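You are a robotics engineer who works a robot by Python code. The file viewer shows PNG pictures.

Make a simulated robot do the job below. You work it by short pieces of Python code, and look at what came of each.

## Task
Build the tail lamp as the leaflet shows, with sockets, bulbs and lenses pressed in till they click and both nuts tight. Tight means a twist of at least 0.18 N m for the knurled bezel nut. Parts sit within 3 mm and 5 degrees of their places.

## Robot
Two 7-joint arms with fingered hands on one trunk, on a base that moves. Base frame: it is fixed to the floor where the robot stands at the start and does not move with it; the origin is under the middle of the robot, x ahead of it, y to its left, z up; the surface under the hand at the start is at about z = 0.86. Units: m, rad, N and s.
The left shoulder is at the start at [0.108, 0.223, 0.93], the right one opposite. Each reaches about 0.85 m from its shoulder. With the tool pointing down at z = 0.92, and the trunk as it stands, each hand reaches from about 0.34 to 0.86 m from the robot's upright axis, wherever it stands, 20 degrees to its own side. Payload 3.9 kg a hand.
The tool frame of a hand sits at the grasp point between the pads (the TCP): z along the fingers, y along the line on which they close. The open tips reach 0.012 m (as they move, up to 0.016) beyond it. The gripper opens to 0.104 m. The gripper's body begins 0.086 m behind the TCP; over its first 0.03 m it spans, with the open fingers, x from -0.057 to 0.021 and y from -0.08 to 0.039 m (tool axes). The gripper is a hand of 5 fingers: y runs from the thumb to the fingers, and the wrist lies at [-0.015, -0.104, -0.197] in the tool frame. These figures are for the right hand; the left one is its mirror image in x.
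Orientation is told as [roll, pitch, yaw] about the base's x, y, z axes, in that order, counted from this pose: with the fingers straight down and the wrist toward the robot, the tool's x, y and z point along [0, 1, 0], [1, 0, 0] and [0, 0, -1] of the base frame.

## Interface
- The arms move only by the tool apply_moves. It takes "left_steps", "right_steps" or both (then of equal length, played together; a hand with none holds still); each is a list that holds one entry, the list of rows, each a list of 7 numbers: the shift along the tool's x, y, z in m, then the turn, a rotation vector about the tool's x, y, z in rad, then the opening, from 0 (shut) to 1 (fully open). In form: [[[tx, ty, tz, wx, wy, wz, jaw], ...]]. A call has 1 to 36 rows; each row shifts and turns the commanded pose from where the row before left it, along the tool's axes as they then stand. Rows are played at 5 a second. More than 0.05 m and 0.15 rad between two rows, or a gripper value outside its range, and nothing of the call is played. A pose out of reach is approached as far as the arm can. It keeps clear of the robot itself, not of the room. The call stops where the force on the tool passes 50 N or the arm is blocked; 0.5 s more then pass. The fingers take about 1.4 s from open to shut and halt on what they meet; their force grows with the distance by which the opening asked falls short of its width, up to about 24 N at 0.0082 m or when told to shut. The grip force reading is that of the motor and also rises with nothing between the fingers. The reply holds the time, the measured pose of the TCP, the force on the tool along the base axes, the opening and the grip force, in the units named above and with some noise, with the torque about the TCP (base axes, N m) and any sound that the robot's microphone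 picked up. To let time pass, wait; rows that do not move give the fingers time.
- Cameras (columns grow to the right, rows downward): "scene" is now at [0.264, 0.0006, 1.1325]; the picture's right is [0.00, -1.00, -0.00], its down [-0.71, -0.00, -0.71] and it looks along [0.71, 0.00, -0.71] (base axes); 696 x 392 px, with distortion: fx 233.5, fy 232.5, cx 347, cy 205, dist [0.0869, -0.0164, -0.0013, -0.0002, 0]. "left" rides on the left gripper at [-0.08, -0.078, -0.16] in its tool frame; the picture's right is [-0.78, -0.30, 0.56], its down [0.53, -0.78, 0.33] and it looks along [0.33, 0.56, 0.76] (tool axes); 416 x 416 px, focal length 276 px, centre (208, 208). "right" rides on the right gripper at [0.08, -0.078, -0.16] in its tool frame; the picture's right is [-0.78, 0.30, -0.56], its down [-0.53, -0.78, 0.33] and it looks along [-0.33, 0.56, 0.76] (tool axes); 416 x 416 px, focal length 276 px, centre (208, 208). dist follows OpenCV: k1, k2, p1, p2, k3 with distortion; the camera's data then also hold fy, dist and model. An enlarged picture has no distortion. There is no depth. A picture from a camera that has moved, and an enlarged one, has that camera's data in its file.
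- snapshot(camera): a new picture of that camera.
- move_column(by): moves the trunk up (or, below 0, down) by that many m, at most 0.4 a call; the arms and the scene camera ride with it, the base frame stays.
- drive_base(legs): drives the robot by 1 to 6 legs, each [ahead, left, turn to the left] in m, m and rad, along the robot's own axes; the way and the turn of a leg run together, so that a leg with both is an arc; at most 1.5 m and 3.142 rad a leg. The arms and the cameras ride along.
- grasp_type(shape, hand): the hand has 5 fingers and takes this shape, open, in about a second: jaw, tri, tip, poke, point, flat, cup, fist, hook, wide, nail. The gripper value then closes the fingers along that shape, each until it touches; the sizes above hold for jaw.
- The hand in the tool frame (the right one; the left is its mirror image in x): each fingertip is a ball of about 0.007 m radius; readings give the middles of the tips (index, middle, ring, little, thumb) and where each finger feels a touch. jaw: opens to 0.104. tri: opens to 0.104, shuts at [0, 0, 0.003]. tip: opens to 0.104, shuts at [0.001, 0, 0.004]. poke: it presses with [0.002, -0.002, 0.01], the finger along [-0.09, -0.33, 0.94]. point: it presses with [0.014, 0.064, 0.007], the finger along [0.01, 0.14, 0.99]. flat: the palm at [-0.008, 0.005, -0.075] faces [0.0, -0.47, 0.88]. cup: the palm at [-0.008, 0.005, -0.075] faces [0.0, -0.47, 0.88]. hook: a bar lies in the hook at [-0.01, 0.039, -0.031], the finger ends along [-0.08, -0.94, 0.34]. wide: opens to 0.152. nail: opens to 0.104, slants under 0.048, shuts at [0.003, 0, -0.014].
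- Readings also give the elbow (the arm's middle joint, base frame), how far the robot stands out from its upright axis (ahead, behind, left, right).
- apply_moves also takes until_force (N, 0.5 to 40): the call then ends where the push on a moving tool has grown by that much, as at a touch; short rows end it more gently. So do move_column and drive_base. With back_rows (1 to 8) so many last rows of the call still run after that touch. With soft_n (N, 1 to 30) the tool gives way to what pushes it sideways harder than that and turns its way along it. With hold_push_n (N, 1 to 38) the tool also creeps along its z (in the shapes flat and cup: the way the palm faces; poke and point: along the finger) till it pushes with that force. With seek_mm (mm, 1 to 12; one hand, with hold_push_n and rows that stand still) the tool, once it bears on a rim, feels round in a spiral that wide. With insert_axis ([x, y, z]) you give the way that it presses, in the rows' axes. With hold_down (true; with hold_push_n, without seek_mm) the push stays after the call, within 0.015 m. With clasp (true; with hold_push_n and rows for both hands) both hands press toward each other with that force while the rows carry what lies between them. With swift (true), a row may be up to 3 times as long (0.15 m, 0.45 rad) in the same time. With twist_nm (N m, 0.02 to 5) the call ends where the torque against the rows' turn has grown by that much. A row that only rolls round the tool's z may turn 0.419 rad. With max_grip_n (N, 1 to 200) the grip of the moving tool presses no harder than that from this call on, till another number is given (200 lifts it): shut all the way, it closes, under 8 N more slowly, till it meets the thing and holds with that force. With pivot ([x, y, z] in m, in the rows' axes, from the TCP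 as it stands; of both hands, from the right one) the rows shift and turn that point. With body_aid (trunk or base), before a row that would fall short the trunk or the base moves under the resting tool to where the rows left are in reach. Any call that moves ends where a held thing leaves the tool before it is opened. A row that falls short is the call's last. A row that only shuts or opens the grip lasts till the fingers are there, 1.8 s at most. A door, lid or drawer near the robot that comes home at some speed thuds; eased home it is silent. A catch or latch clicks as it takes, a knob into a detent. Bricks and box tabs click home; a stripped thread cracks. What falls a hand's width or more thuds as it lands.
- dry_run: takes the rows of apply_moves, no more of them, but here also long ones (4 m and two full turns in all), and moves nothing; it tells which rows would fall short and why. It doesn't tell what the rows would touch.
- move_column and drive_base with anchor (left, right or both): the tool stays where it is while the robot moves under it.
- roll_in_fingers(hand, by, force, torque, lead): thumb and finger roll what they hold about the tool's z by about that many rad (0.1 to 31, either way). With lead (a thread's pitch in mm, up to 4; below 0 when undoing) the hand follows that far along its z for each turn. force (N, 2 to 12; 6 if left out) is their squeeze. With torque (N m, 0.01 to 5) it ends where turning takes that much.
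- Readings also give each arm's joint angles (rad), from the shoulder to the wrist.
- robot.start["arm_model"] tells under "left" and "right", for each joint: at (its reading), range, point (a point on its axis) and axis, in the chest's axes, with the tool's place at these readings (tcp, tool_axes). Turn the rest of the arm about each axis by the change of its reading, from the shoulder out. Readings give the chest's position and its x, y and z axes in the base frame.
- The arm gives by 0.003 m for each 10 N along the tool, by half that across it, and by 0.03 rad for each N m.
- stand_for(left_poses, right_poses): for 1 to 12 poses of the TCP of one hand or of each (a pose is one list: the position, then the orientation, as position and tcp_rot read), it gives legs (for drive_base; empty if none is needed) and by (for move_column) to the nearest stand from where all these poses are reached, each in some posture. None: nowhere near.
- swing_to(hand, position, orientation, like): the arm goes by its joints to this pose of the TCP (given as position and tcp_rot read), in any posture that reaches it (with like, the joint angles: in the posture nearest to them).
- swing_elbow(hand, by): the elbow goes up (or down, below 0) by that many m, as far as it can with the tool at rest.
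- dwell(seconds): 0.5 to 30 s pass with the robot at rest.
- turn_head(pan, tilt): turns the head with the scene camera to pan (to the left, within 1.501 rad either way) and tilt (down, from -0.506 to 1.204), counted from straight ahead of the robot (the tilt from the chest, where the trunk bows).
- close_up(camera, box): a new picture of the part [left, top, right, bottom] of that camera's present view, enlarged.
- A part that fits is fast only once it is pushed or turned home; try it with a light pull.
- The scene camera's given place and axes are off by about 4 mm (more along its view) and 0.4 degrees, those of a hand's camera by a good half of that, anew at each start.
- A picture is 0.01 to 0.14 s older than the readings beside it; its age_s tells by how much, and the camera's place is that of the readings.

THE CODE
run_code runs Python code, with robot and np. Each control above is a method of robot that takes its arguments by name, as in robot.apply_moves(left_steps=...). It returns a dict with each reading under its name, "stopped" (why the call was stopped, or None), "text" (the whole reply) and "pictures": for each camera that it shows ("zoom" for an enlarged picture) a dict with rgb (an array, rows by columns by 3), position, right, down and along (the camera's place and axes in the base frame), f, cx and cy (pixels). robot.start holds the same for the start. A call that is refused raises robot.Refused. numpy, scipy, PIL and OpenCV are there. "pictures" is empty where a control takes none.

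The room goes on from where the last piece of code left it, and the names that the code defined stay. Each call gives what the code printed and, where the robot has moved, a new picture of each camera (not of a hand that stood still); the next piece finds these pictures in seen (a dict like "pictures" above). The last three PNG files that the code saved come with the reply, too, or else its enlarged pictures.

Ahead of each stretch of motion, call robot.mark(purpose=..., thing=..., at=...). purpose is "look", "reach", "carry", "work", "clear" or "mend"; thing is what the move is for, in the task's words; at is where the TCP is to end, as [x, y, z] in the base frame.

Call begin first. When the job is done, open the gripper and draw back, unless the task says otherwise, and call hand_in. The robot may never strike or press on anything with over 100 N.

Request:
begin()

```text
The code runs in /workdir/runs/start0.
time: 0.0
left_position: [0.4939, 0.2059, 1.1758]
left_tcp_rot: [0.001, 0.002, -0.001]
left_ft_force: [-0.4, -0.1, 0.3]
left_torque: [0.0, 0.01, 0.03]
left_grip_width: 0.1035
left_finger_force: 0.1
left_shape: jaw
left_fingertips: [[-0.0059, 0.0581, 0.0034], [0.0115, 0.0583, 0.0038], [0.0289, 0.0605, -0.0002], [0.0431, 0.0572, -0.0191], [0.0001, -0.0595, 0.0023]]
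left_joint angles: [2.754, 0.597, -1.255, 1.309, 1.616, -2.012, 0.745]
left_elbow: [0.2941, 0.3918, 1.1385]
right_position: [0.4718, -0.1749, 1.1878]
right_tcp_rot: [0.0, 0.002, 0.0]
right_ft_force: [0.2, -0.7, 0.3]
right_torque: [-0.02, -0.02, -0.01]
right_grip_width: 0.1035
right_finger_force: 0.0
right_shape: jaw
right_fingertips: [[0.0058, 0.0584, 0.0025], [-0.0111, 0.0586, 0.004], [-0.0277, 0.0593, -0.0001], [-0.0431, 0.057, -0.0194], [-0.0005, -0.059, 0.0023]]
right_joint angles: [2.822, 0.543, -1.297, 1.311, -1.452, 2.012, -2.318]
right_elbow: [0.2867, -0.3734, 1.1599]
trunk travel left (down, up): [-0.075, 0.316]
robot x, y, heading: [0.0009, -0.0012, -0.003]
stands out: [0.569, 0.452, 0.468, 0.452]
chest position: [0.0727, -0.0008, 0.9425]
chest axes: [[0.9375, 0.0, -0.3479], [0.0, 1.0, -0.0001], [0.3479, 0.0001, 0.9375]]
head pan, tilt: [0.005, 0.431]
at 0 s; pictures: scene, right, left
```

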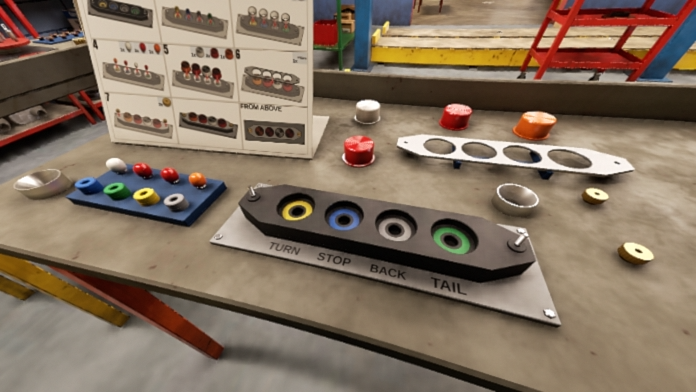

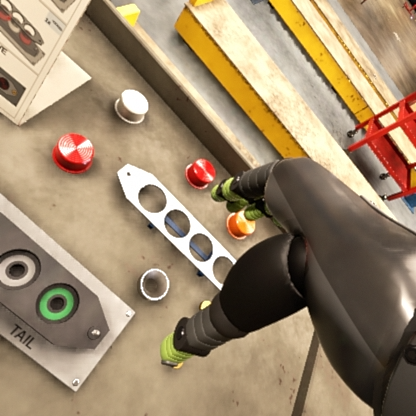

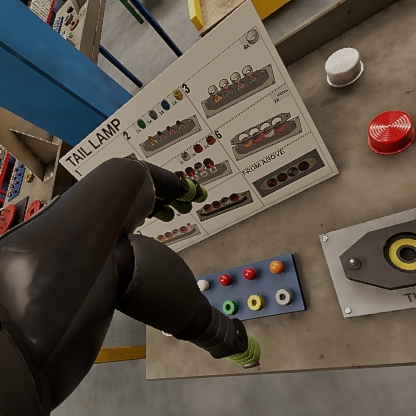

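```python
import numpy as np, cv2
from PIL import Image
print(robot.start.keys())
print(robot.start['arm_model'])
for k,v in robot.start['pictures'].items():
    print(k,{a:b for a,b in v.items() if a!='rgb'})
def zoom(cam,box,name=None):
    r=robot.close_up(camera=cam,box=box)
    p=r['pictures']['zoom']
    if name: Image.fromarray(p['rgb']).save(name)
    return p
p=zoom('scene',[80,0,330,165],'a.png'); print({a:b for a,b in p.items() if a!='rgb'},p['rgb'].shape)
p=zoom('left',[50,0,350,260],'b.png')
p=zoom('scene',[0,130,250,250],'c.png')
```

```text
dict_keys(['stopped', 'text', 'time', 'left_position', 'left_tcp_rot', 'left_ft_force', 'left_torque', 'left_grip_width', 'left_finger_force', 'left_shape', 'left_fingertips', 'left_joint angles', 'left_elbow', 'right_position', 'right_tcp_rot', 'right_ft_force', 'right_torque', 'right_grip_width', 'right_finger_force', 'right_shape', 'right_fingertips', 'right_joint angles', 'right_elbow', 'trunk travel left (down, up)', 'robot x, y, heading', 'stands out', 'chest position', 'chest axes', 'head pan, tilt', 'pictures', 'arm_model'])
{'left': {'at': [2.75396, 0.59725, -1.25542, 1.30812, 1.616, -2.01271, 0.74526], 'range': [[-1.15192, 2.96706], [-0.40143, 2.56563], [-2.56563, 2.56563], [0.03491, 2.51327], [-2.86234, 2.86234], [-2.00713, 2.00713], [-3.00197, 3.00197]], 'point': [[0.0373, 0.1534, 0.0], [0.0373, 0.2229, 0.0], [0.0678, 0.2782, 0.0753], [0.1373, 0.3914, 0.2633], [0.1435, 0.347, 0.3514], [0.1429, 0.2209, 0.5138], [0.1892, 0.2209, 0.4842]], 'axis': [[0.0, -1.0, -0.0001], [-0.9268, -0.0001, 0.3755], [-0.3105, -0.5623, -0.7664], [0.9466, -0.2564, -0.1954], [0.003, 0.6132, -0.7899], [-0.3648, -0.7348, -0.5718], [-0.8429, -0.0001, 0.538]], 'slides': [False, False, False, False, False, False, False], 'tcp': [0.3096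, 0.206, 0.3655], 'tool_axes': [[0.0, 1.0, 0.0002], [0.937, 0.0, 0.3494], [0.3494, 0.0002, -0.937]]}, 'right': {'at': [2.82272, 0.54297, -1.29748, 1.31057, -1.45211, 2.01236, -2.31727], 'range': [[-1.15192, 2.96706], [-0.40143, 2.56563], [-2.56563, 2.56563], [0.03491, 2.51327], [-2.86234, 2.86234], [-2.00713, 2.00713], [-3.00197, 3.00197]], 'point': [[0.0373, -0.1537, 0.0], [0.0374, -0.2232, 0.0], [0.0635, -0.274, 0.0799], [0.1225, -0.376, 0.2776], [0.1253, -0.326, 0.3628], [0.1191, -0.1896, 0.5165], [0.1655, -0.1896, 0.487]], 'axis': [[0.0, -1.0, -0.0001], [0.9504, 0.0001, -0.3109], [0.2662, -0.5168, 0.8136], [-0.9585, -0.2312, 0.1667], [-0.03, 0.6636, 0.7475], [-0.395, 0.6791, -0.6187], [0.8429, 0.0001, -0.538]], 'slides': [False, False, False, False, False, False, False], 'tcp': [0.2859, -0.1745, 0.3682], 'tool_axes': [[-0.0001, 1.0, 0.0001], [0.937, 0.0, 0.3494], [0.3494, 0.0001, -0.937]]}}
scene {'position': array([2.6400e-01, 6.0000e-04, 1.1325e+00]), 'right': array([ 0.0043, -1.    , -0.0015]), 'down': array([-0.7074, -0.002 , -0.7068]), 'along': array([ 0.7068,  0.0041, -0.7074]), 'f': 233.5, 'cx': 347.0, 'cy': 205.0, 'fy': 232.5, 'dist': array([ 0.0869, -0.0164, -0.0013, -0.0002,  0.    ]), 'model': 'radial', 'age_s': 0.035}
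right {'position': array([ 0.3951, -0.0949,  1.3453]), 'right': array([ 0.296 , -0.7757,  0.5574]), 'down': array([-0.7772, -0.5348, -0.3316]), 'along': array([ 0.5554, -0.3351, -0.7612]), 'f': 275.5, 'cx': 208.0, 'cy': 208.0, 'age_s': 0.041}
left {'position': array([0.4155, 0.1262, 1.3358]), 'right': array([-0.2962, -0.777 , -0.5555]), 'down': array([-0.7771,  0.5342, -0.3328]), 'along': array([ 0.5553,  0.3331, -0.762 ]), 'f': 275.5, 'cx': 208.0, 'cy': 208.0, 'age_s': 0.046}
{'position': array([2.6400e-01, 6.0000e-04, 1.1325e+00]), 'right': array([ 0.0043, -1.    , -0.0015]), 'down': array([-0.7074, -0.002 , -0.7068]), 'along': array([ 0.7068,  0.0041, -0.7074]), 'f': 575.8, 'cx': 672.8, 'cy': 480.5, 'age_s': 0.035} (390, 696, 3)
at 0 s; pictures: a.png, b.png, c.png
```

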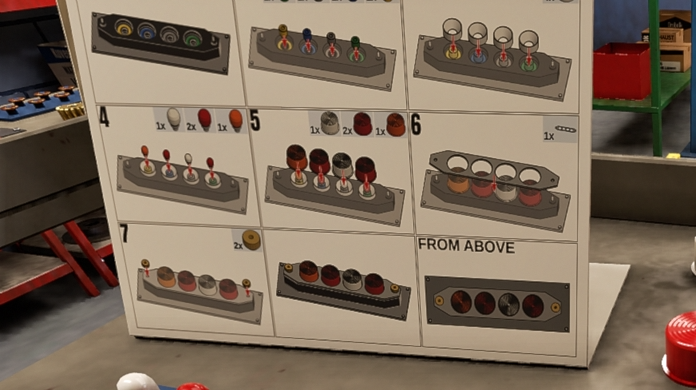

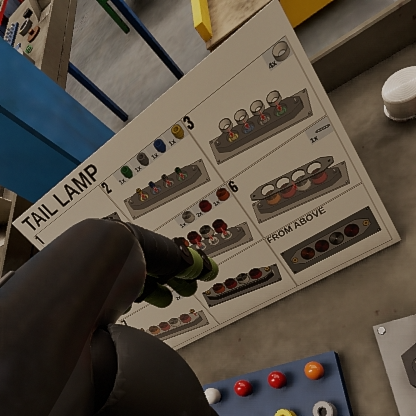

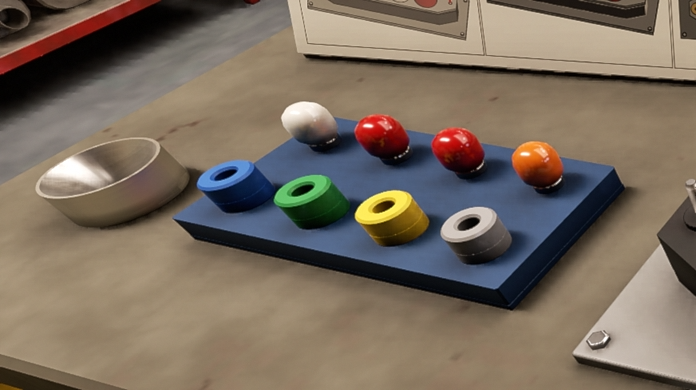

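```python
p=zoom('left',[120,70,220,170],'a.png')
p=zoom('left',[190,30,290,130],'b.png')
p=zoom('scene',[100,30,240,109],'c.png')
```

```text
at 0 s; pictures: a.png, b.png, c.png
```

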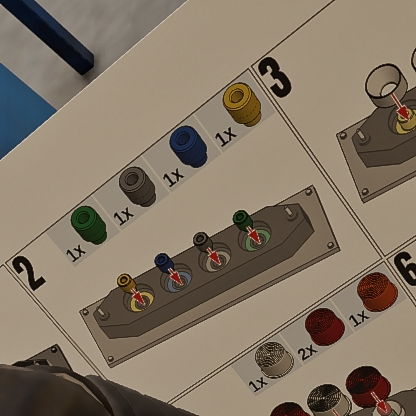

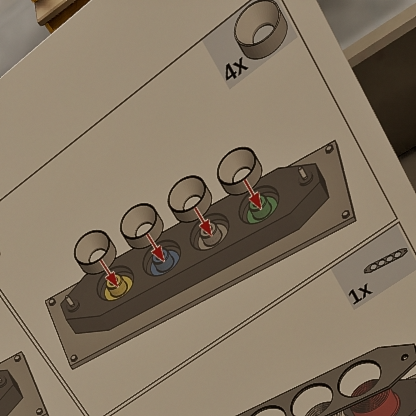

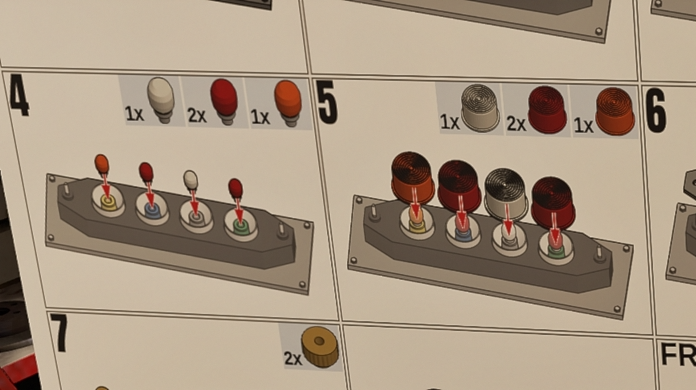

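```python
p=zoom('scene',[330,90,660,276],'a.png')
p=zoom('scene',[200,160,570,340],'b.png')
p=zoom('right',[0,80,300,380],'c.png')
```

```text
at 0 s; pictures: a.png, b.png, c.png
```

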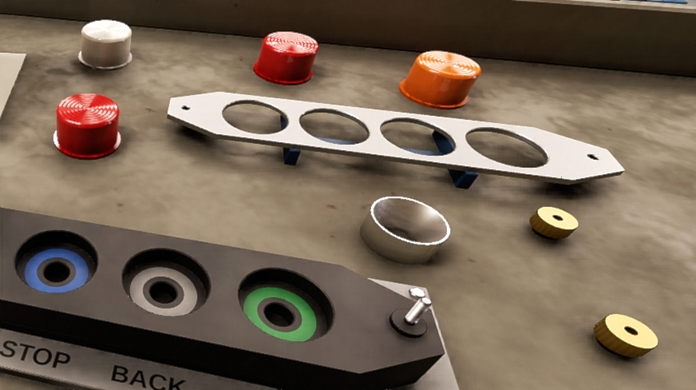

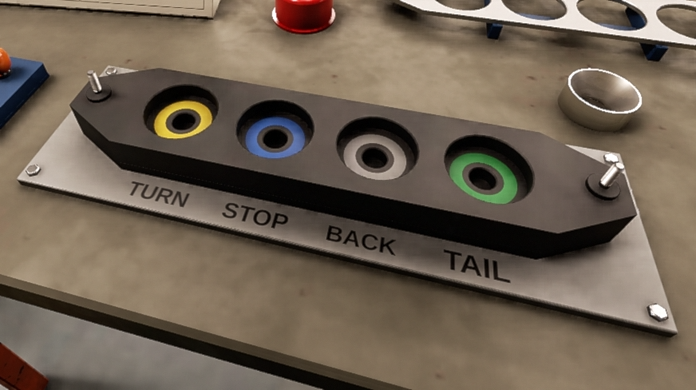

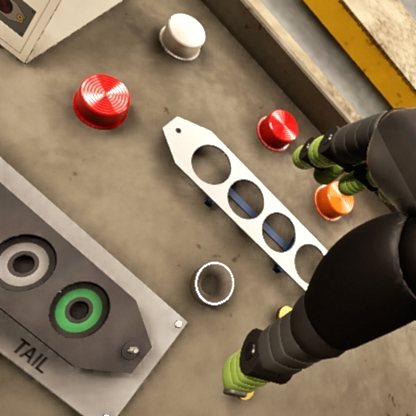

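```python
P0=robot.start['pictures']
robot.mark(purpose='look',thing='reflectors and leaflet',at=[0.494,0.206,1.176])
r=robot.turn_head(pan=0.65,tilt=0.4)
print(r['text'])
PL=r['pictures'].get('scene') or robot.snapshot(camera='scene')['pictures']['scene']
Image.fromarray(PL['rgb']).save('a.png')
```

```text
time: 1.4
left_position: [0.4941, 0.2061, 1.1757]
left_tcp_rot: [0.001, 0.002, -0.001]
left_ft_force: [-0.2, -0.8, -0.2]
left_torque: [-0.01, -0.03, -0.02]
left_grip_width: 0.1035
left_finger_force: 0.1
left_shape: jaw
left_fingertips: [[-0.0059, 0.0581, 0.0034], [0.0115, 0.0583, 0.0038], [0.0289, 0.0605, -0.0002], [0.0431, 0.0572, -0.0191], [0.0001, -0.0595, 0.0023]]
left_joint angles: [2.754, 0.597, -1.255, 1.307, 1.616, -2.012, 0.744]
left_elbow: [0.2929, 0.3906, 1.143]
right_position: [0.4721, -0.1747, 1.1877]
right_tcp_rot: [0.0, 0.002, 0.0]
right_ft_force: [-0.6, -0.2, 0.0]
right_torque: [-0.02, 0.0, -0.01]
right_grip_width: 0.1035
right_finger_force: 0.1
right_shape: jaw
right_fingertips: [[0.0058, 0.0584, 0.0025], [-0.0111, 0.0586, 0.004], [-0.0277, 0.0593, -0.0001], [-0.0431, 0.057, -0.0194], [-0.0005, -0.059, 0.0023]]
right_joint angles: [2.822, 0.541, -1.299, 1.309, -1.452, 2.012, -2.318]
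right_elbow: [0.2867, -0.3734, 1.1599]
trunk travel left (down, up): [-0.075, 0.316]
robot x, y, heading: [0.0009, -0.0012, -0.003]
stands out: [0.57, 0.452, 0.468, 0.451]
chest position: [0.0727, -0.0007, 0.9425]
chest axes: [[0.9375, -0.0001, -0.3479], [0.0, 1.0, -0.0002], [0.3479, 0.0002, 0.9375]]
head pan, tilt: [0.648, 0.4]
at 1 s; pictures: scene, a.png
```

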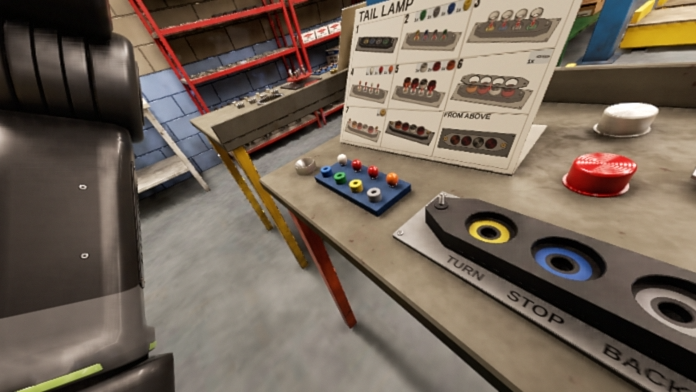

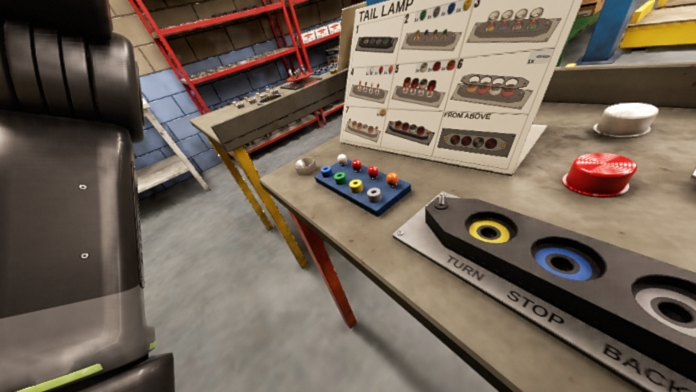

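```python
print({a:b for a,b in PL.items() if a!='rgb'})
ZL_tray=zoom('scene',[285,140,425,219],'a.png')
ZL_leaf=zoom('scene',[340,0,580,135],'b.png')
ZL_h=zoom('scene',[380,170,696,348])
r=robot.turn_head(pan=-0.65,tilt=0.45)
PR=r['pictures'].get('scene') or robot.snapshot(camera='scene')['pictures']['scene']
print({a:b for a,b in PR.items() if a!='rgb'})
```

```text
{'position': array([0.2476, 0.0568, 1.1417]), 'right': array([ 0.5656, -0.7976, -0.2097]), 'down': array([-0.6112, -0.2347, -0.7559]), 'along': array([ 0.5537,  0.5557, -0.6202]), 'f': 233.5, 'cx': 347.0, 'cy': 205.0, 'fy': 232.5, 'dist': array([ 0.0869, -0.0164, -0.0013, -0.0002,  0.    ]), 'model': 'radial', 'age_s': 0.037}
{'position': array([ 0.2453, -0.0562,  1.1376]), 'right': array([-0.5678, -0.7957,  0.2107]), 'down': array([-0.6373,  0.2629, -0.7244]), 'along': array([ 0.521 , -0.5456, -0.6564]), 'f': 233.5, 'cx': 347.0, 'cy': 205.0, 'fy': 232.5, 'dist': array([ 0.0869, -0.0164, -0.0013, -0.0002,  0.    ]), 'model': 'radial', 'age_s': 0.047}
at 3 s; pictures: scene, a.png, b.png
```

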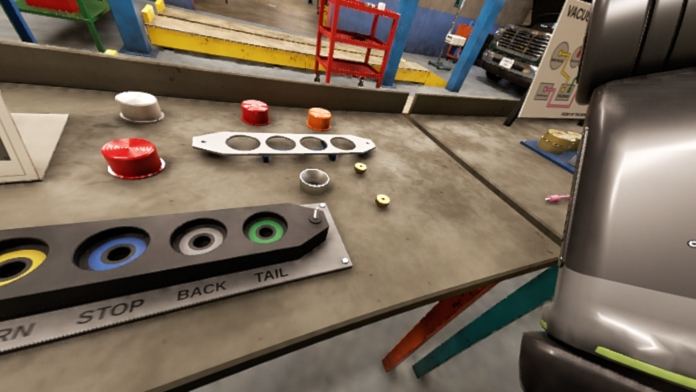

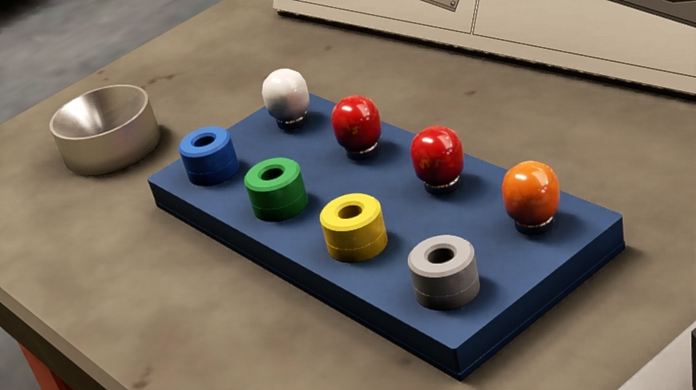

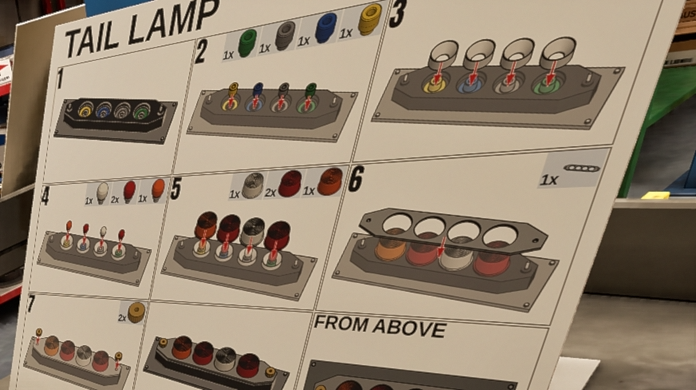

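```python
ZR_a=zoom('scene',[60,80,220,190],'a.png')
ZR_b=zoom('scene',[280,150,400,218],'b.png')
ZR_c=zoom('scene',[180,85,400,190],'c.png')
```

```text
at 3 s; pictures: a.png, b.png, c.png
```

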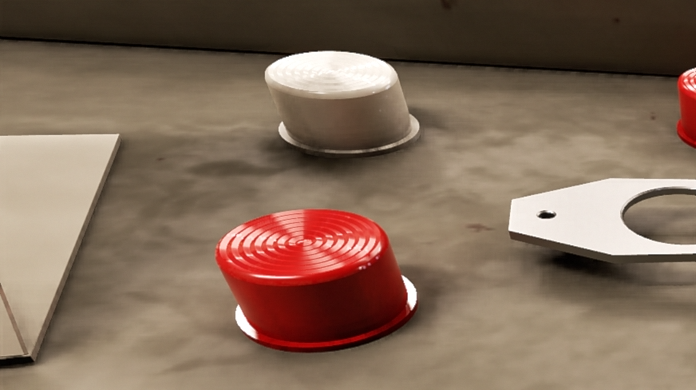

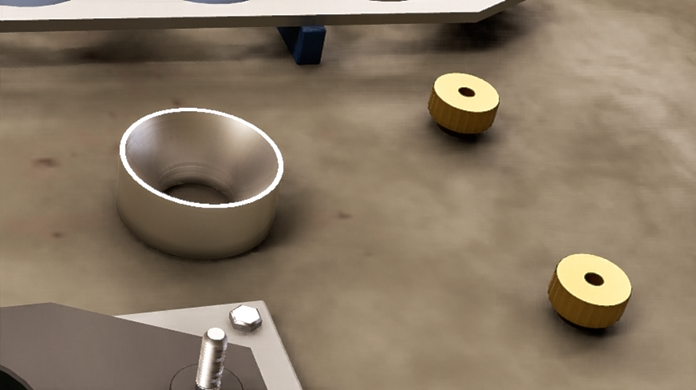

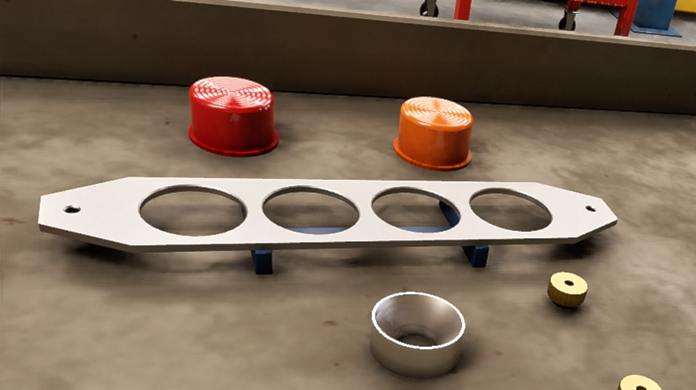

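```python
def ray(c,u,v):
    fx=c['f']; fy=c.get('fy',fx)
    x=(u-c['cx'])/fx; y=(v-c['cy'])/fy
    if 'dist' in c and c['dist'] is not None:
        K=np.array([[fx,0,c['cx']],[0,fy,c['cy']],[0,0,1.]])
        x,y=cv2.undistortPointsIter(np.array([[[u,v]]],float),K,np.array(c['dist'],float),None,None,(3,50,1e-9))[0,0]
    d=np.array(c['along'])+x*np.array(c['right'])+y*np.array(c['down'])
    return np.array(c['position'],float),d/np.linalg.norm(d)
def onz(c,u,v,z):
    o,d=ray(c,u,v); return o+d*(z-o[2])/d[2]
def proj(c,P):
    P=np.atleast_2d(P)-np.array(c['position'])
    X=np.stack([P@c['right'],P@c['down'],P@c['along']],1)
    x=X[:,0]/X[:,2]; y=X[:,1]/X[:,2]
    if 'dist' in c and c['dist'] is not None:
        k1,k2,p1,p2,k3=c['dist']; r2=x*x+y*y; s=1+k1*r2+k2*r2**2+k3*r2**3
        x,y=x*s+2*p1*x*y+p2*(r2+2*x*x), y*s+p1*(r2+2*y*y)+2*p2*x*y
    return np.stack([c['cx']+c['f']*x,c['cy']+c.get('fy',c['f'])*y],1)
def tri(*obs):
    A=np.zeros((3,3));b=np.zeros(3);R=[]
    for c,u,v in obs:
        o,d=ray(c,u,v); M=np.eye(3)-np.outer(d,d); A+=M;b+=M@o;R.append((o,M))
    p=np.linalg.solve(A,b)
    return p,[round(float(np.linalg.norm(M@(p-o)))*1000,1) for o,M in R]
np.set_printoptions(precision=4,suppress=True,linewidth=160)
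S=P0['scene'];L0=P0['left'];R0=P0['right']
for n,(u,v) in dict(leafR=(311,158),leafL=(113,143),footR=(329,117),refl=(42,192),refl2=(516,205),tabN1=(0,247),tabN2=(500,385),back=(500,107),plateA=(210,243),plateB=(560,324),red=(359,158),white=(366,118),red2=(456,124),orange=(534,133),nut1=(595,200),nut2=(634,258)).items():
    print(n,onz(S,u,v,0.86))
print(tri((S,219,236),(L0,348,310),(PL,401,233)))
print(tri((S,550,314),(R0,76,382),(PR,346,261)))
print(onz(PL,261,181,0.86),onz(PL,345,125,0.86),onz(PR,408,113,0.86),onz(PR,558,250,0.86))
print(onz(L0,146,379,0.86),onz(L0,146,300,0.86))
Image.fromarray(cv2.resize(L0['rgb'],None,fx=2.5,fy=2.5,interpolation=cv2.INTER_CUBIC)).save('a.png')
Image.fromarray(cv2.resize(R0['rgb'],None,fx=2.5,fy=2.5,interpolation=cv2.INTER_CUBIC)).save('b.png')
```

```text
leafR [0.6729 0.0766 0.86  ]
leafL [0.7154 0.4848 0.86  ]
footR [0.8605 0.0503 0.86  ]
refl [0.5634 0.4885 0.86  ]
refl2 [ 0.5367 -0.2659  0.86  ]
tabN1 [0.4574 0.4475 0.86  ]
tabN2 [ 0.3071 -0.1361  0.86  ]
back [ 0.904  -0.4001  0.86  ]
plateA [0.4608 0.1916 0.86  ]
plateB [ 0.3602 -0.2208  0.86  ]
red [ 0.6735 -0.0219  0.86  ]
white [ 0.8549 -0.0455  0.86  ]
red2 [ 0.8156 -0.261   0.86  ]
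orange [ 0.7634 -0.4114  0.86  ]
nut1 [ 0.5478 -0.3869  0.86  ]
nut2 [ 0.4423 -0.3577  0.86  ]
(array([0.4634, 0.1786, 0.872 ]), [2.1, 2.2, 0.9])
(array([ 0.3657, -0.2108,  0.8686]), [1.1, 0.4, 0.7])
[0.495  0.5814 0.86  ] [0.8379 0.5577 0.86  ] [ 0.7834 -0.7921  0.86  ] [ 0.2078 -0.5927  0.86  ]
[0.4943 0.5997 0.86  ] [0.646  0.5627 0.86  ]
at 3 s; pictures: a.png, b.png
```

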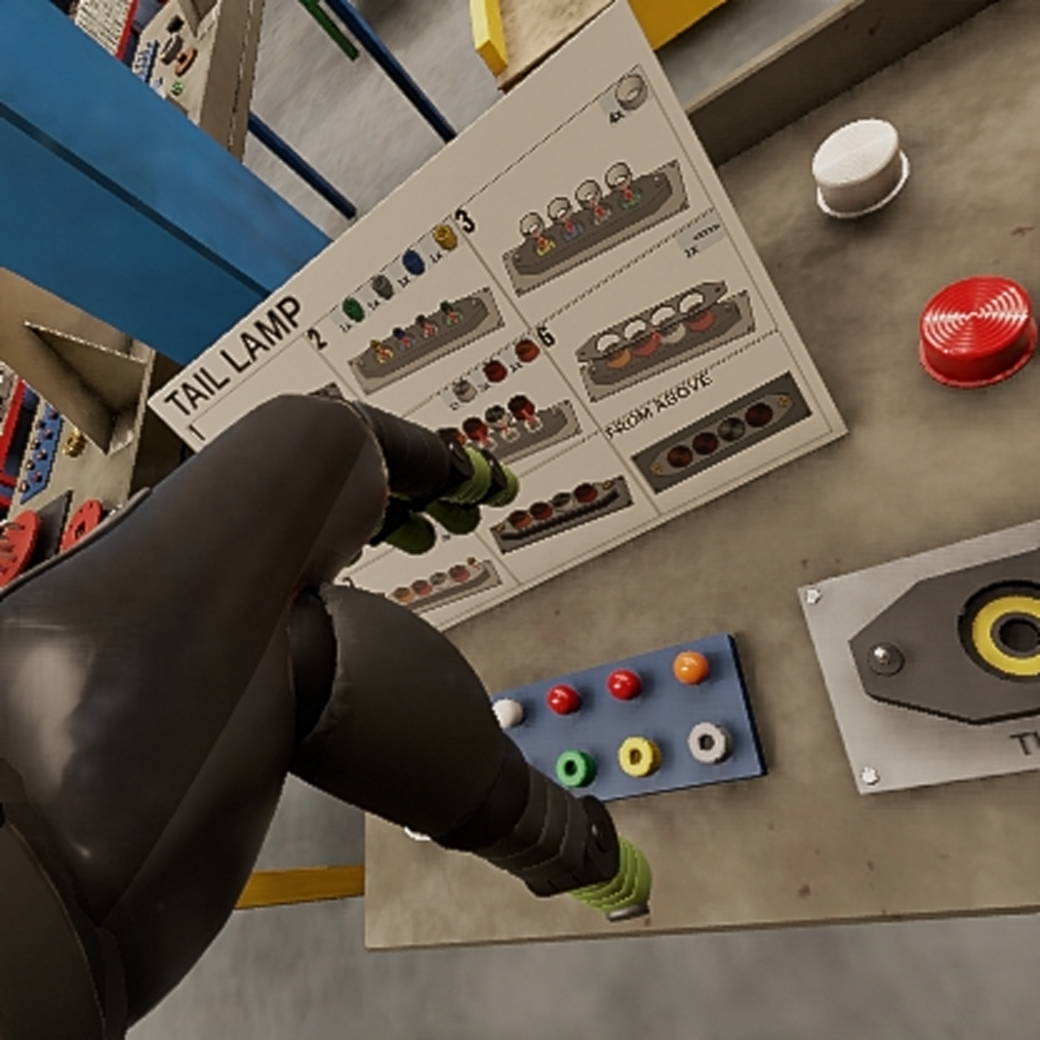

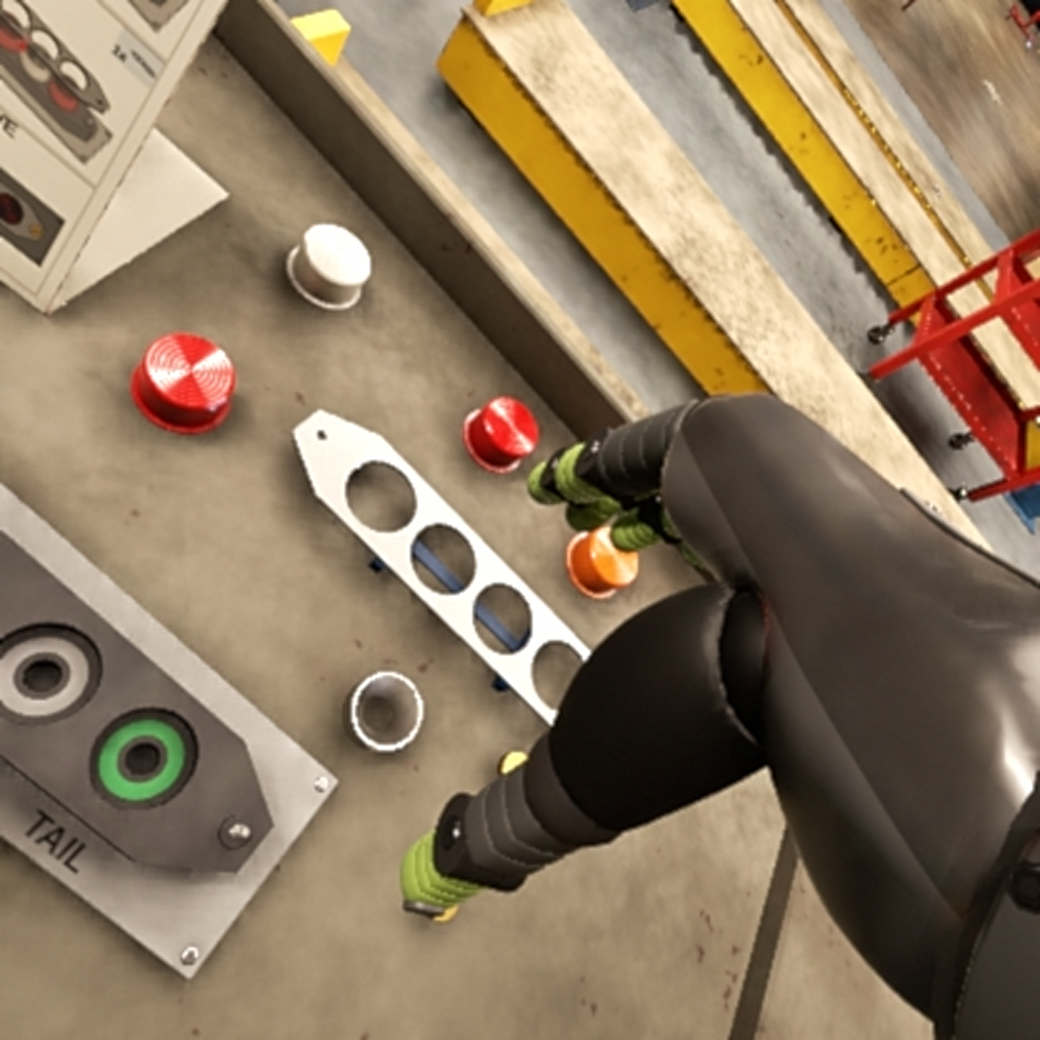

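```python
import pickle
PICS={}
def keep(name,cam,p):
    p=dict(p); p['cam']=cam; PICS[name]=p; return p
keep('S0','scene',S);keep('L0','left',L0);keep('R0','right',R0);keep('PL','scene',PL);keep('PR','scene',PR)
keep('ZL_tray','scene',ZL_tray);keep('ZL_h','scene',ZL_h);keep('ZR_a','scene',ZR_a);keep('ZR_b','scene',ZR_b);keep('ZR_c','scene',ZR_c)
def Z(name,cam,box,save=None):
    p=robot.close_up(camera=cam,box=[int(round(b)) for b in box])['pictures']['zoom']
    p=keep(name,cam,p)
    if save: Image.fromarray(p['rgb']).save(save)
    return p
def mosaic(names,fn,cols=2,scale=1):
    ims=[PICS[n]['rgb'] if isinstance(n,str) else n for n in names]
    h=max(i.shape[0] for i in ims);w=max(i.shape[1] for i in ims)
    rows=(len(ims)+cols-1)//cols
    M=np.zeros((rows*h,cols*w,3),np.uint8)
    for k,i in enumerate(ims): M[(k//cols)*h:(k//cols)*h+i.shape[0],(k%cols)*w:(k%cols)*w+i.shape[1]]=i
    if scale!=1: M=cv2.resize(M,None,fx=scale,fy=scale,interpolation=cv2.INTER_CUBIC)
    Image.fromarray(M).save(fn)
Z('ZR_h1','scene',[0,200,160,290]);Z('ZR_h2','scene',[160,185,360,297])
Z('ZR_stud','scene',[270,180,386,245]);Z('ZR_bz1','scene',[185,110,301,175]);Z('ZR_bz2','scene',[275,110,391,175])
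Z('R0_h','right',[0,240,100,340]);Z('R0_s','right',[55,295,155,395]);Z('R0_r','right',[115,245,195,325]);Z('R0_bz','right',[110,150,240,280])
Z('L0_h','left',[316,205,416,305]);Z('L0_t','left',[195,240,315,335]);Z('L0_p','left',[310,220,416,326])
mosaic(['ZR_h1','ZR_h2','ZR_stud','ZL_h'],'a.png')
mosaic(['R0_h','R0_s','R0_r','L0_h','L0_t','R0_bz'],'b.png',3)
```

```text
at 3 s; pictures: a.png, b.png
```

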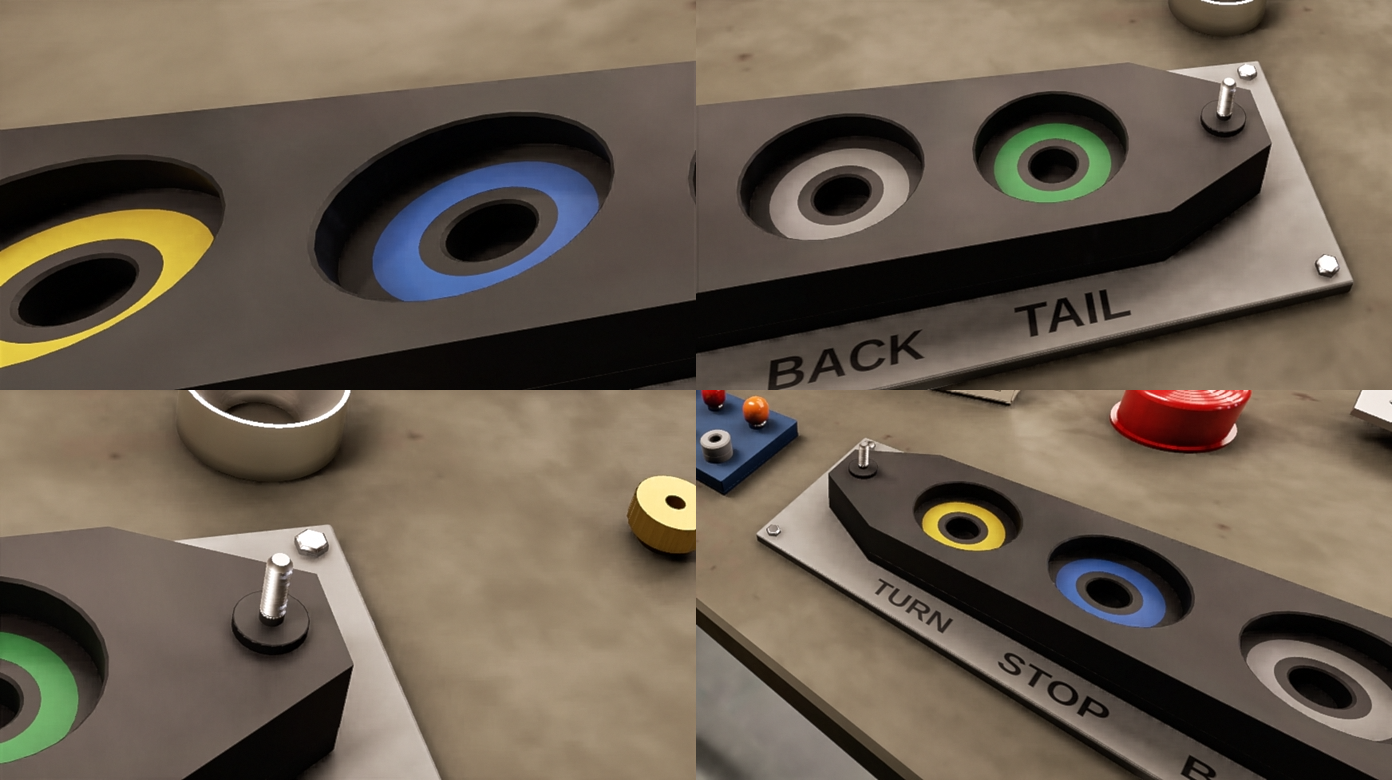

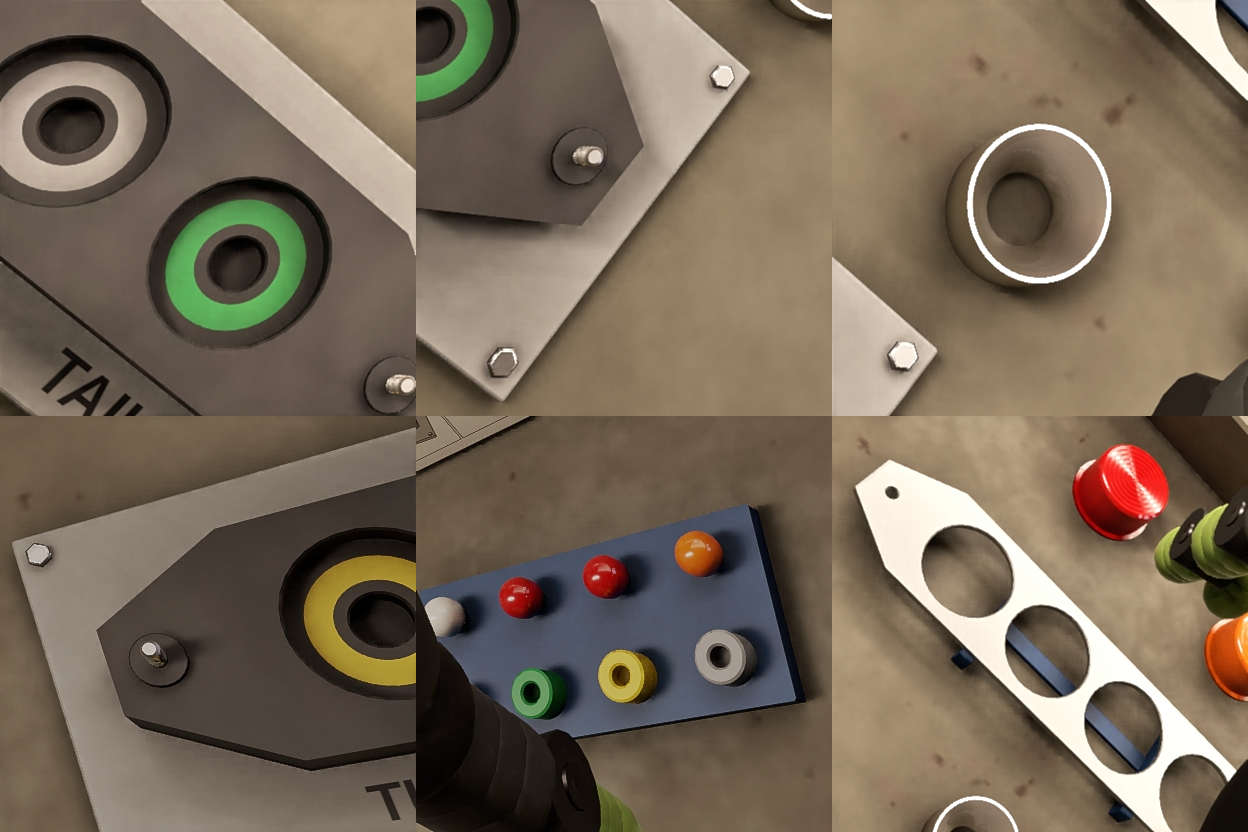

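```python
r=robot.turn_head(pan=0.22,tilt=0.55)
S1=keep('S1','scene',r['pictures']['scene'])
def ZP(name,cam,c,P,w,save=None):
    # enlarge around a world point; c = present picture of this camera; w = width in px
    u,v=proj(c,P)[0]; H,W=c['rgb'].shape[:2]; h=w*H/W
    u=np.clip(u,w/2,W-w/2); v=np.clip(v,h/2,H-h/2)
    return Z(name,cam,[u-w/2,v-h/2,u+w/2,v+h/2],save)
ZP('S1_t','scene',S1,[0.54,0.33,0.885],150)
ZP('S1_h1','scene',S1,[0.50,0.11,0.89],170)
ZP('S1_h2','scene',S1,[0.47,-0.03,0.89],170)
ZP('S1_h3','scene',S1,[0.44,-0.15,0.89],240)
mosaic(['S1_t','S1_h1','S1_h2','S1_h3'],'a.png')
```

```text
Traceback (most recent call last):
  File "code9", line 3, in <module>
    S1=keep('S1','scene',r['pictures']['scene'])
                         ~~~~~~~~~~~~~^^^^^^^^^
KeyError: 'scene'
at 5 s; pictures: scene
```

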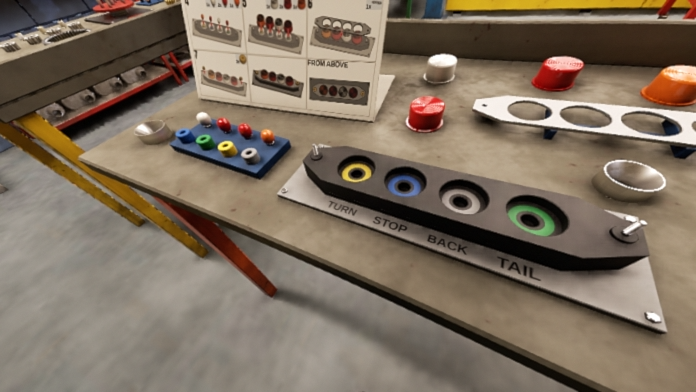

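```python
def snap(cam,name=None):
    p=robot.snapshot(camera=cam)['pictures'][cam]
    return keep(name or 'last_'+cam,cam,p)
S1=snap('scene','S1')
def ZP(name,cam,c,P,w,save=None):
    u,v=proj(c,P)[0]; H,W=c['rgb'].shape[:2]; h=w*H/W
    u=np.clip(u,w/2,W-w/2); v=np.clip(v,h/2,H-h/2)
    return Z(name,cam,[u-w/2,v-h/2,u+w/2,v+h/2],save)
ZP('S1_t','scene',S1,[0.54,0.33,0.885],150)
ZP('S1_h1','scene',S1,[0.50,0.11,0.89],170)
ZP('S1_h2','scene',S1,[0.47,-0.03,0.89],170)
ZP('S1_h3','scene',S1,[0.44,-0.15,0.89],240)
mosaic(['S1_t','S1_h1','S1_h2','S1_h3'],'a.png')
print({k:v for k,v in S1.items() if k!='rgb'})
```

```text
{'position': array([0.2558, 0.02  , 1.1238]), 'right': array([ 0.2044, -0.976 , -0.0757]), 'down': array([-0.7747, -0.114 , -0.6219]), 'along': array([ 0.5983,  0.1858, -0.7794]), 'f': 233.5, 'cx': 347.0, 'cy': 205.0, 'fy': 232.5, 'dist': array([ 0.0869, -0.0164, -0.0013, -0.0002,  0.    ]), 'model': 'radial', 'age_s': 0.033, 'cam': 'scene'}
at 5 s; pictures: a.png
```

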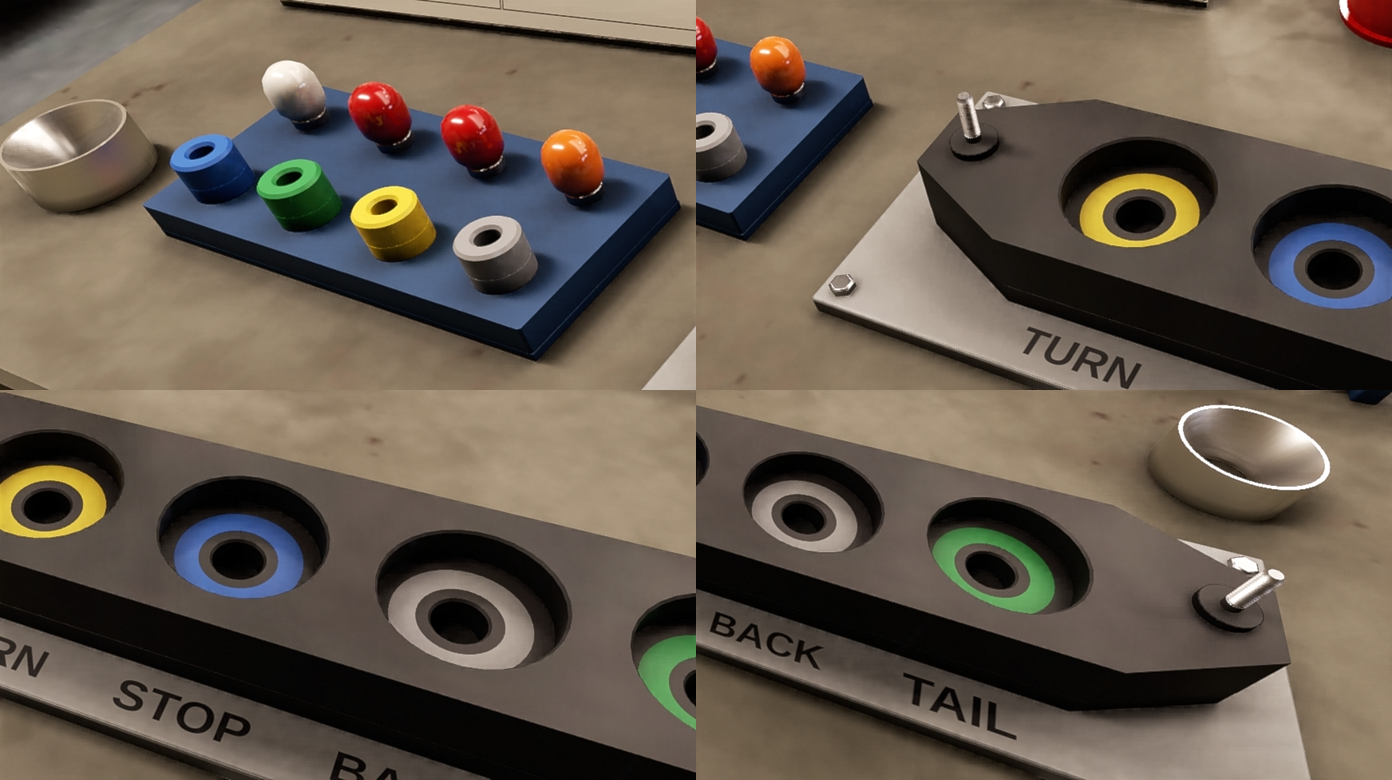

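```python
from scipy.optimize import least_squares
from scipy.spatial.transform import Rotation as Rot
from scipy.ndimage import map_coordinates, gaussian_filter
P=PICS
man={
'studL':[('L0_h',149,233),('S1_h1',268,96),('ZL_h',167,54)],
'studR':[('R0_s',179,157),('S1_h3',580,186),('ZR_stud',281,169),('ZR_h2',533,82),('R0_h',408,385)],
'hy':[('L0_h',383,203),('S1_h1',443,214),('ZL_h',267,137),('ZR_h1',77,290),('S1_h2',46,117)],
'hb':[('S1_h1',638,269),('ZL_h',412,202),('ZR_h1',492,230),('S1_h2',238,168)],
'hw':[('R0_h',71,126),('S1_h2',460,230),('S1_h3',107,128),('ZR_h2',146,194),('ZL_h',626,297)],
'hg':[('R0_h',236,264),('S1_h3',295,181),('ZR_h2',357,164)],
'sw':[('L0_t',304,240),('S1_t',487,236),('ZL_tray',441,255)],
'sy':[('L0_t',205,260),('S1_t',384,206),('ZL_tray',350,211)],
'sg':[('L0_t',115,276),('S1_t',289,178),('ZL_tray',272,174)],
'sb':[('S1_t',201,152),('ZL_tray',204,141)],
'trayA':[('L0_t',333,89),('S1_t',668,175),('ZL_tray',623,215)],
'trayB':[('L0_t',380,286),('S1_t',520,329),('ZL_tray',456,348)],
}
for k,v in man.items():
    print(k,*tri(*[(P[n],u,w) for n,u,w in v]))
```

```text
studL [0.5085 0.137  0.9243] [0.7, 1.3, 1.0]
studR [ 0.4276 -0.194   0.9213] [1.3, 1.4, 0.5, 0.7, 1.1]
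hy [0.4942 0.0736 0.8883] [1.6, 1.0, 2.5, 3.8, 0.9]
hb [0.4865 0.0059 0.8792] [0.4, 1.2, 2.1, 0.9]
hw [ 0.4619 -0.0626  0.8868] [2.4, 1.5, 1.3, 1.5, 1.1]
hg [ 0.4436 -0.1306  0.8874] [1.3, 1.5, 0.2]
sw [0.5136 0.2523 0.8949] [1.8, 1.6, 1.2]
sy [0.5258 0.3003 0.8946] [2.4, 2.1, 1.6]
sg [0.5388 0.3489 0.8935] [2.5, 2.1, 1.7]
sb [0.5663 0.413  0.8816] [1.3, 1.3]
trayA [0.5729 0.2113 0.8804] [1.6, 1.4, 1.6]
trayB [0.4861 0.2334 0.8795] [2.6, 2.0, 1.7]
at 5 s; pictures: none, as the robot has not moved
```

```python
CAL={c:np.zeros(6) for c in ('scene','left','right')}
def corr(p,cal=None):
    k=(cal or CAL)[p['cam']]
    R=np.stack([p['right'],p['down'],p['along']],1).astype(float)
    U,_,Vt=np.linalg.svd(R); R=U@Vt
    q=dict(p); q['position']=np.array(p['position'])+R@k[:3]
    R2=R@Rot.from_rotvec(k[3:]).as_matrix()
    q['right'],q['down'],q['along']=R2.T
    return q
def C(n): return corr(PICS[n] if isinstance(n,str) else n)
def circ(c,r,n=72,a0=0,a1=2*np.pi):
    a=np.linspace(a0,a1,n,endpoint=False)
    return np.array(c)[None]+r*np.stack([np.cos(a),np.sin(a),0*a],1)
def edges(p,cen,r,srch=4,n=72,a0=0,a1=2*np.pi,pol=0,minG=4,sig=0.8):
    # p: corrected picture; returns subpixel edge points near the projected circle. pol=+1: brighter outside
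    im=gaussian_filter(p['rgb'].astype(float),(sig,sig,0)); H,W=im.shape[:2]
    uv=proj(p,circ(cen,r,n,a0,a1)); t=proj(p,circ(cen,r,n,a0+1e-3,a1+1e-3))-uv
    nr=np.stack([t[:,1],-t[:,0]],1); nr/=np.linalg.norm(nr,axis=1)[:,None]
    c0=proj(p,cen)[0]; nr*=np.sign(((uv-c0)*nr).sum(1))[:,None]
    s=np.arange(-srch,srch+.01,.25); out=[]
    for a,b in zip(uv,nr):
        q=a[None]+s[:,None]*b[None]
        if q.min()<1 or q[:,0].max()>W-2 or q[:,1].max()>H-2: continue
        v=np.stack([map_coordinates(im[...,k],[q[:,1],q[:,0]],order=1) for k in range(3)],1)
        g=np.gradient(v,s,axis=0)
        m=np.linalg.norm(g,axis=1) if pol==0 else np.linalg.norm(g,axis=1)*(np.sign(g.sum(1))==pol)
        m=gaussian_filter(m,1.5)
        i=m.argmax()
        if i<2 or i>len(s)-3 or m[i]<minG: continue
        d=(m[i-1]-m[i+1])/(2*(m[i-1]-2*m[i]+m[i+1])+1e-9)
        out.append(a+(s[i]+d*.25)*b)
    return np.array(out).reshape(-1,2)
def rays(p,uv):
    uv=np.atleast_2d(uv).astype(float); fx=p['f'];fy=p.get('fy',fx)
    if p.get('dist') is not None:
        K=np.array([[fx,0,p['cx']],[0,fy,p['cy']],[0,0,1.]])
        xy=cv2.undistortPointsIter(uv[:,None],K,np.array(p['dist'],float),None,None,(3,50,1e-9))[:,0]
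    else: xy=np.stack([(uv[:,0]-p['cx'])/fx,(uv[:,1]-p['cy'])/fy],1)
    return np.array(p['along'])[None]+xy[:,:1]*np.array(p['right'])[None]+xy[:,1:]*np.array(p['down'])[None]
def onzs(p,uv,z):
    d=rays(p,uv);o=np.array(p['position']); return o+d*((z-o[2])/d[:,2:3])
def fitc(p,uv,z,r=None):
    X=onzs(p,uv,z)[:,:2]; c=X.mean(0)
    if r is None:
        s=least_squares(lambda k:np.linalg.norm(X-k[:2],axis=1)-k[2],[*c,np.linalg.norm(X-c,axis=1).mean()],loss='cauchy',f_scale=2e-4)
        return np.array([*s.x[:2],z]),s.x[2],np.median(abs(s.fun))
    s=least_squares(lambda k:np.linalg.norm(X-k[:2],axis=1)-r,c,loss='cauchy',f_scale=2e-4)
    return np.array([*s.x[:2],z]),r,np.median(abs(s.fun))
def draw(p,circs=(),pts=(),scale=1):
    im=p['rgb'].copy()
    if scale!=1: im=cv2.resize(im,None,fx=scale,fy=scale,interpolation=cv2.INTER_CUBIC)
    f=lambda q:np.round(((q+.5)*scale-.5)*16).astype(np.int32)
    for c,r in circs:
        for q in proj(p,circ(c,r,40)):
            if abs(q).max()<5000: cv2.circle(im,tuple(int(x) for x in f(q)),14,(0,255,255),-1,cv2.LINE_AA,4)
    for q in pts:
        if abs(np.array(q)).max()<5000: cv2.circle(im,tuple(int(x) for x in f(np.array(q,float))),16,(255,0,255),-1,cv2.LINE_AA,4)
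    return im
# ring inner edge, r ~ 0.0125
EOBS=[]  # (feature, picture name, uv)
ims=[]
for k,r0,z0,pol in [('hy',.0125,.887,1),('hb',.0125,.887,1),('hw',.0125,.887,1),('hg',.0125,.887,1),('sw',.0046,.894,1),('sy',.0046,.894,1),('sg',.0046,.894,1),('sb',.0046,.894,1)]:
    for n,u,v in man[k]:
        p=C(n); c=onz(p,u,v,z0); r=r0
        for sr in (6,3):
            e=edges(p,c,r,sr,pol=pol); c,r,m=fitc(p,e,z0)
        print(k,n,len(e),c,round(r,5),round(m,5))
        EOBS.append((k,n,e))
mosaic([draw(C(n),pts=np.concatenate([e for k,m,e in EOBS if m==n])) for n in ['S1_t','S1_h1','L0_t','R0_h']],'a.png')
```

```text
hy L0_h 51 [0.4932 0.0743 0.887 ] 0.01295 2e-05
hy S1_h1 72 [0.4968 0.0748 0.887 ] 0.01293 6e-05
hy ZL_h 72 [0.4984 0.0752 0.887 ] 0.01298 6e-05
hy ZR_h1 57 [0.4933 0.0705 0.887 ] 0.01272 6e-05
hy S1_h2 72 [0.4969 0.0748 0.887 ] 0.01293 6e-05
hb S1_h1 72 [0.4799 0.0069 0.887 ] 0.01303 5e-05
hb ZL_h 72 [0.4808 0.0067 0.887 ] 0.01311 5e-05
hb ZR_h1 72 [0.4769 0.0038 0.887 ] 0.0128 5e-05
hb S1_h2 72 [0.4799 0.0069 0.887 ] 0.01303 5e-05
hw R0_h 72 [ 0.4606 -0.064   0.887 ] 0.01291 2e-05
hw S1_h2 72 [ 0.4629 -0.0614  0.887 ] 0.01308 5e-05
hw S1_h3 72 [ 0.463  -0.0614  0.887 ] 0.01305 6e-05
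hw ZR_h2 72 [ 0.4604 -0.0634  0.887 ] 0.01284 5e-05
hw ZL_h 72 [ 0.4632 -0.0619  0.887 ] 0.01313 4e-05
hg R0_h 72 [ 0.4431 -0.1318  0.887 ] 0.01291 2e-05
hg S1_h3 72 [ 0.4459 -0.13    0.887 ] 0.01313 5e-05
hg ZR_h2 72 [ 0.4438 -0.131   0.887 ] 0.01292 5e-05
sw L0_t 72 [0.5127 0.2541 0.894 ] 0.00482 4e-05
sw S1_t 72 [0.513  0.2507 0.894 ] 0.0045 0.00011
sw ZL_tray 72 [0.516  0.2536 0.894 ] 0.00461 9e-05
sy L0_t 72 [0.5248 0.3025 0.894 ] 0.00476 4e-05
sy S1_t 72 [0.5249 0.2978 0.894 ] 0.00441 0.00016
sy ZL_tray 72 [0.5284 0.3016 0.894 ] 0.00455 0.0001
sg L0_t 67 [0.5372 0.3515 0.894 ] 0.00577 5e-05
sg S1_t 72 [0.5367 0.3449 0.894 ] 0.00426 0.00021
sg ZL_tray 72 [0.5408 0.3494 0.894 ] 0.00441 0.00018
sb S1_t 72 [0.5485 0.3917 0.894 ] 0.00413 0.0002
sb ZL_tray 72 [0.5531 0.3972 0.894 ] 0.00431 0.00018
at 5 s; pictures: a.png
```

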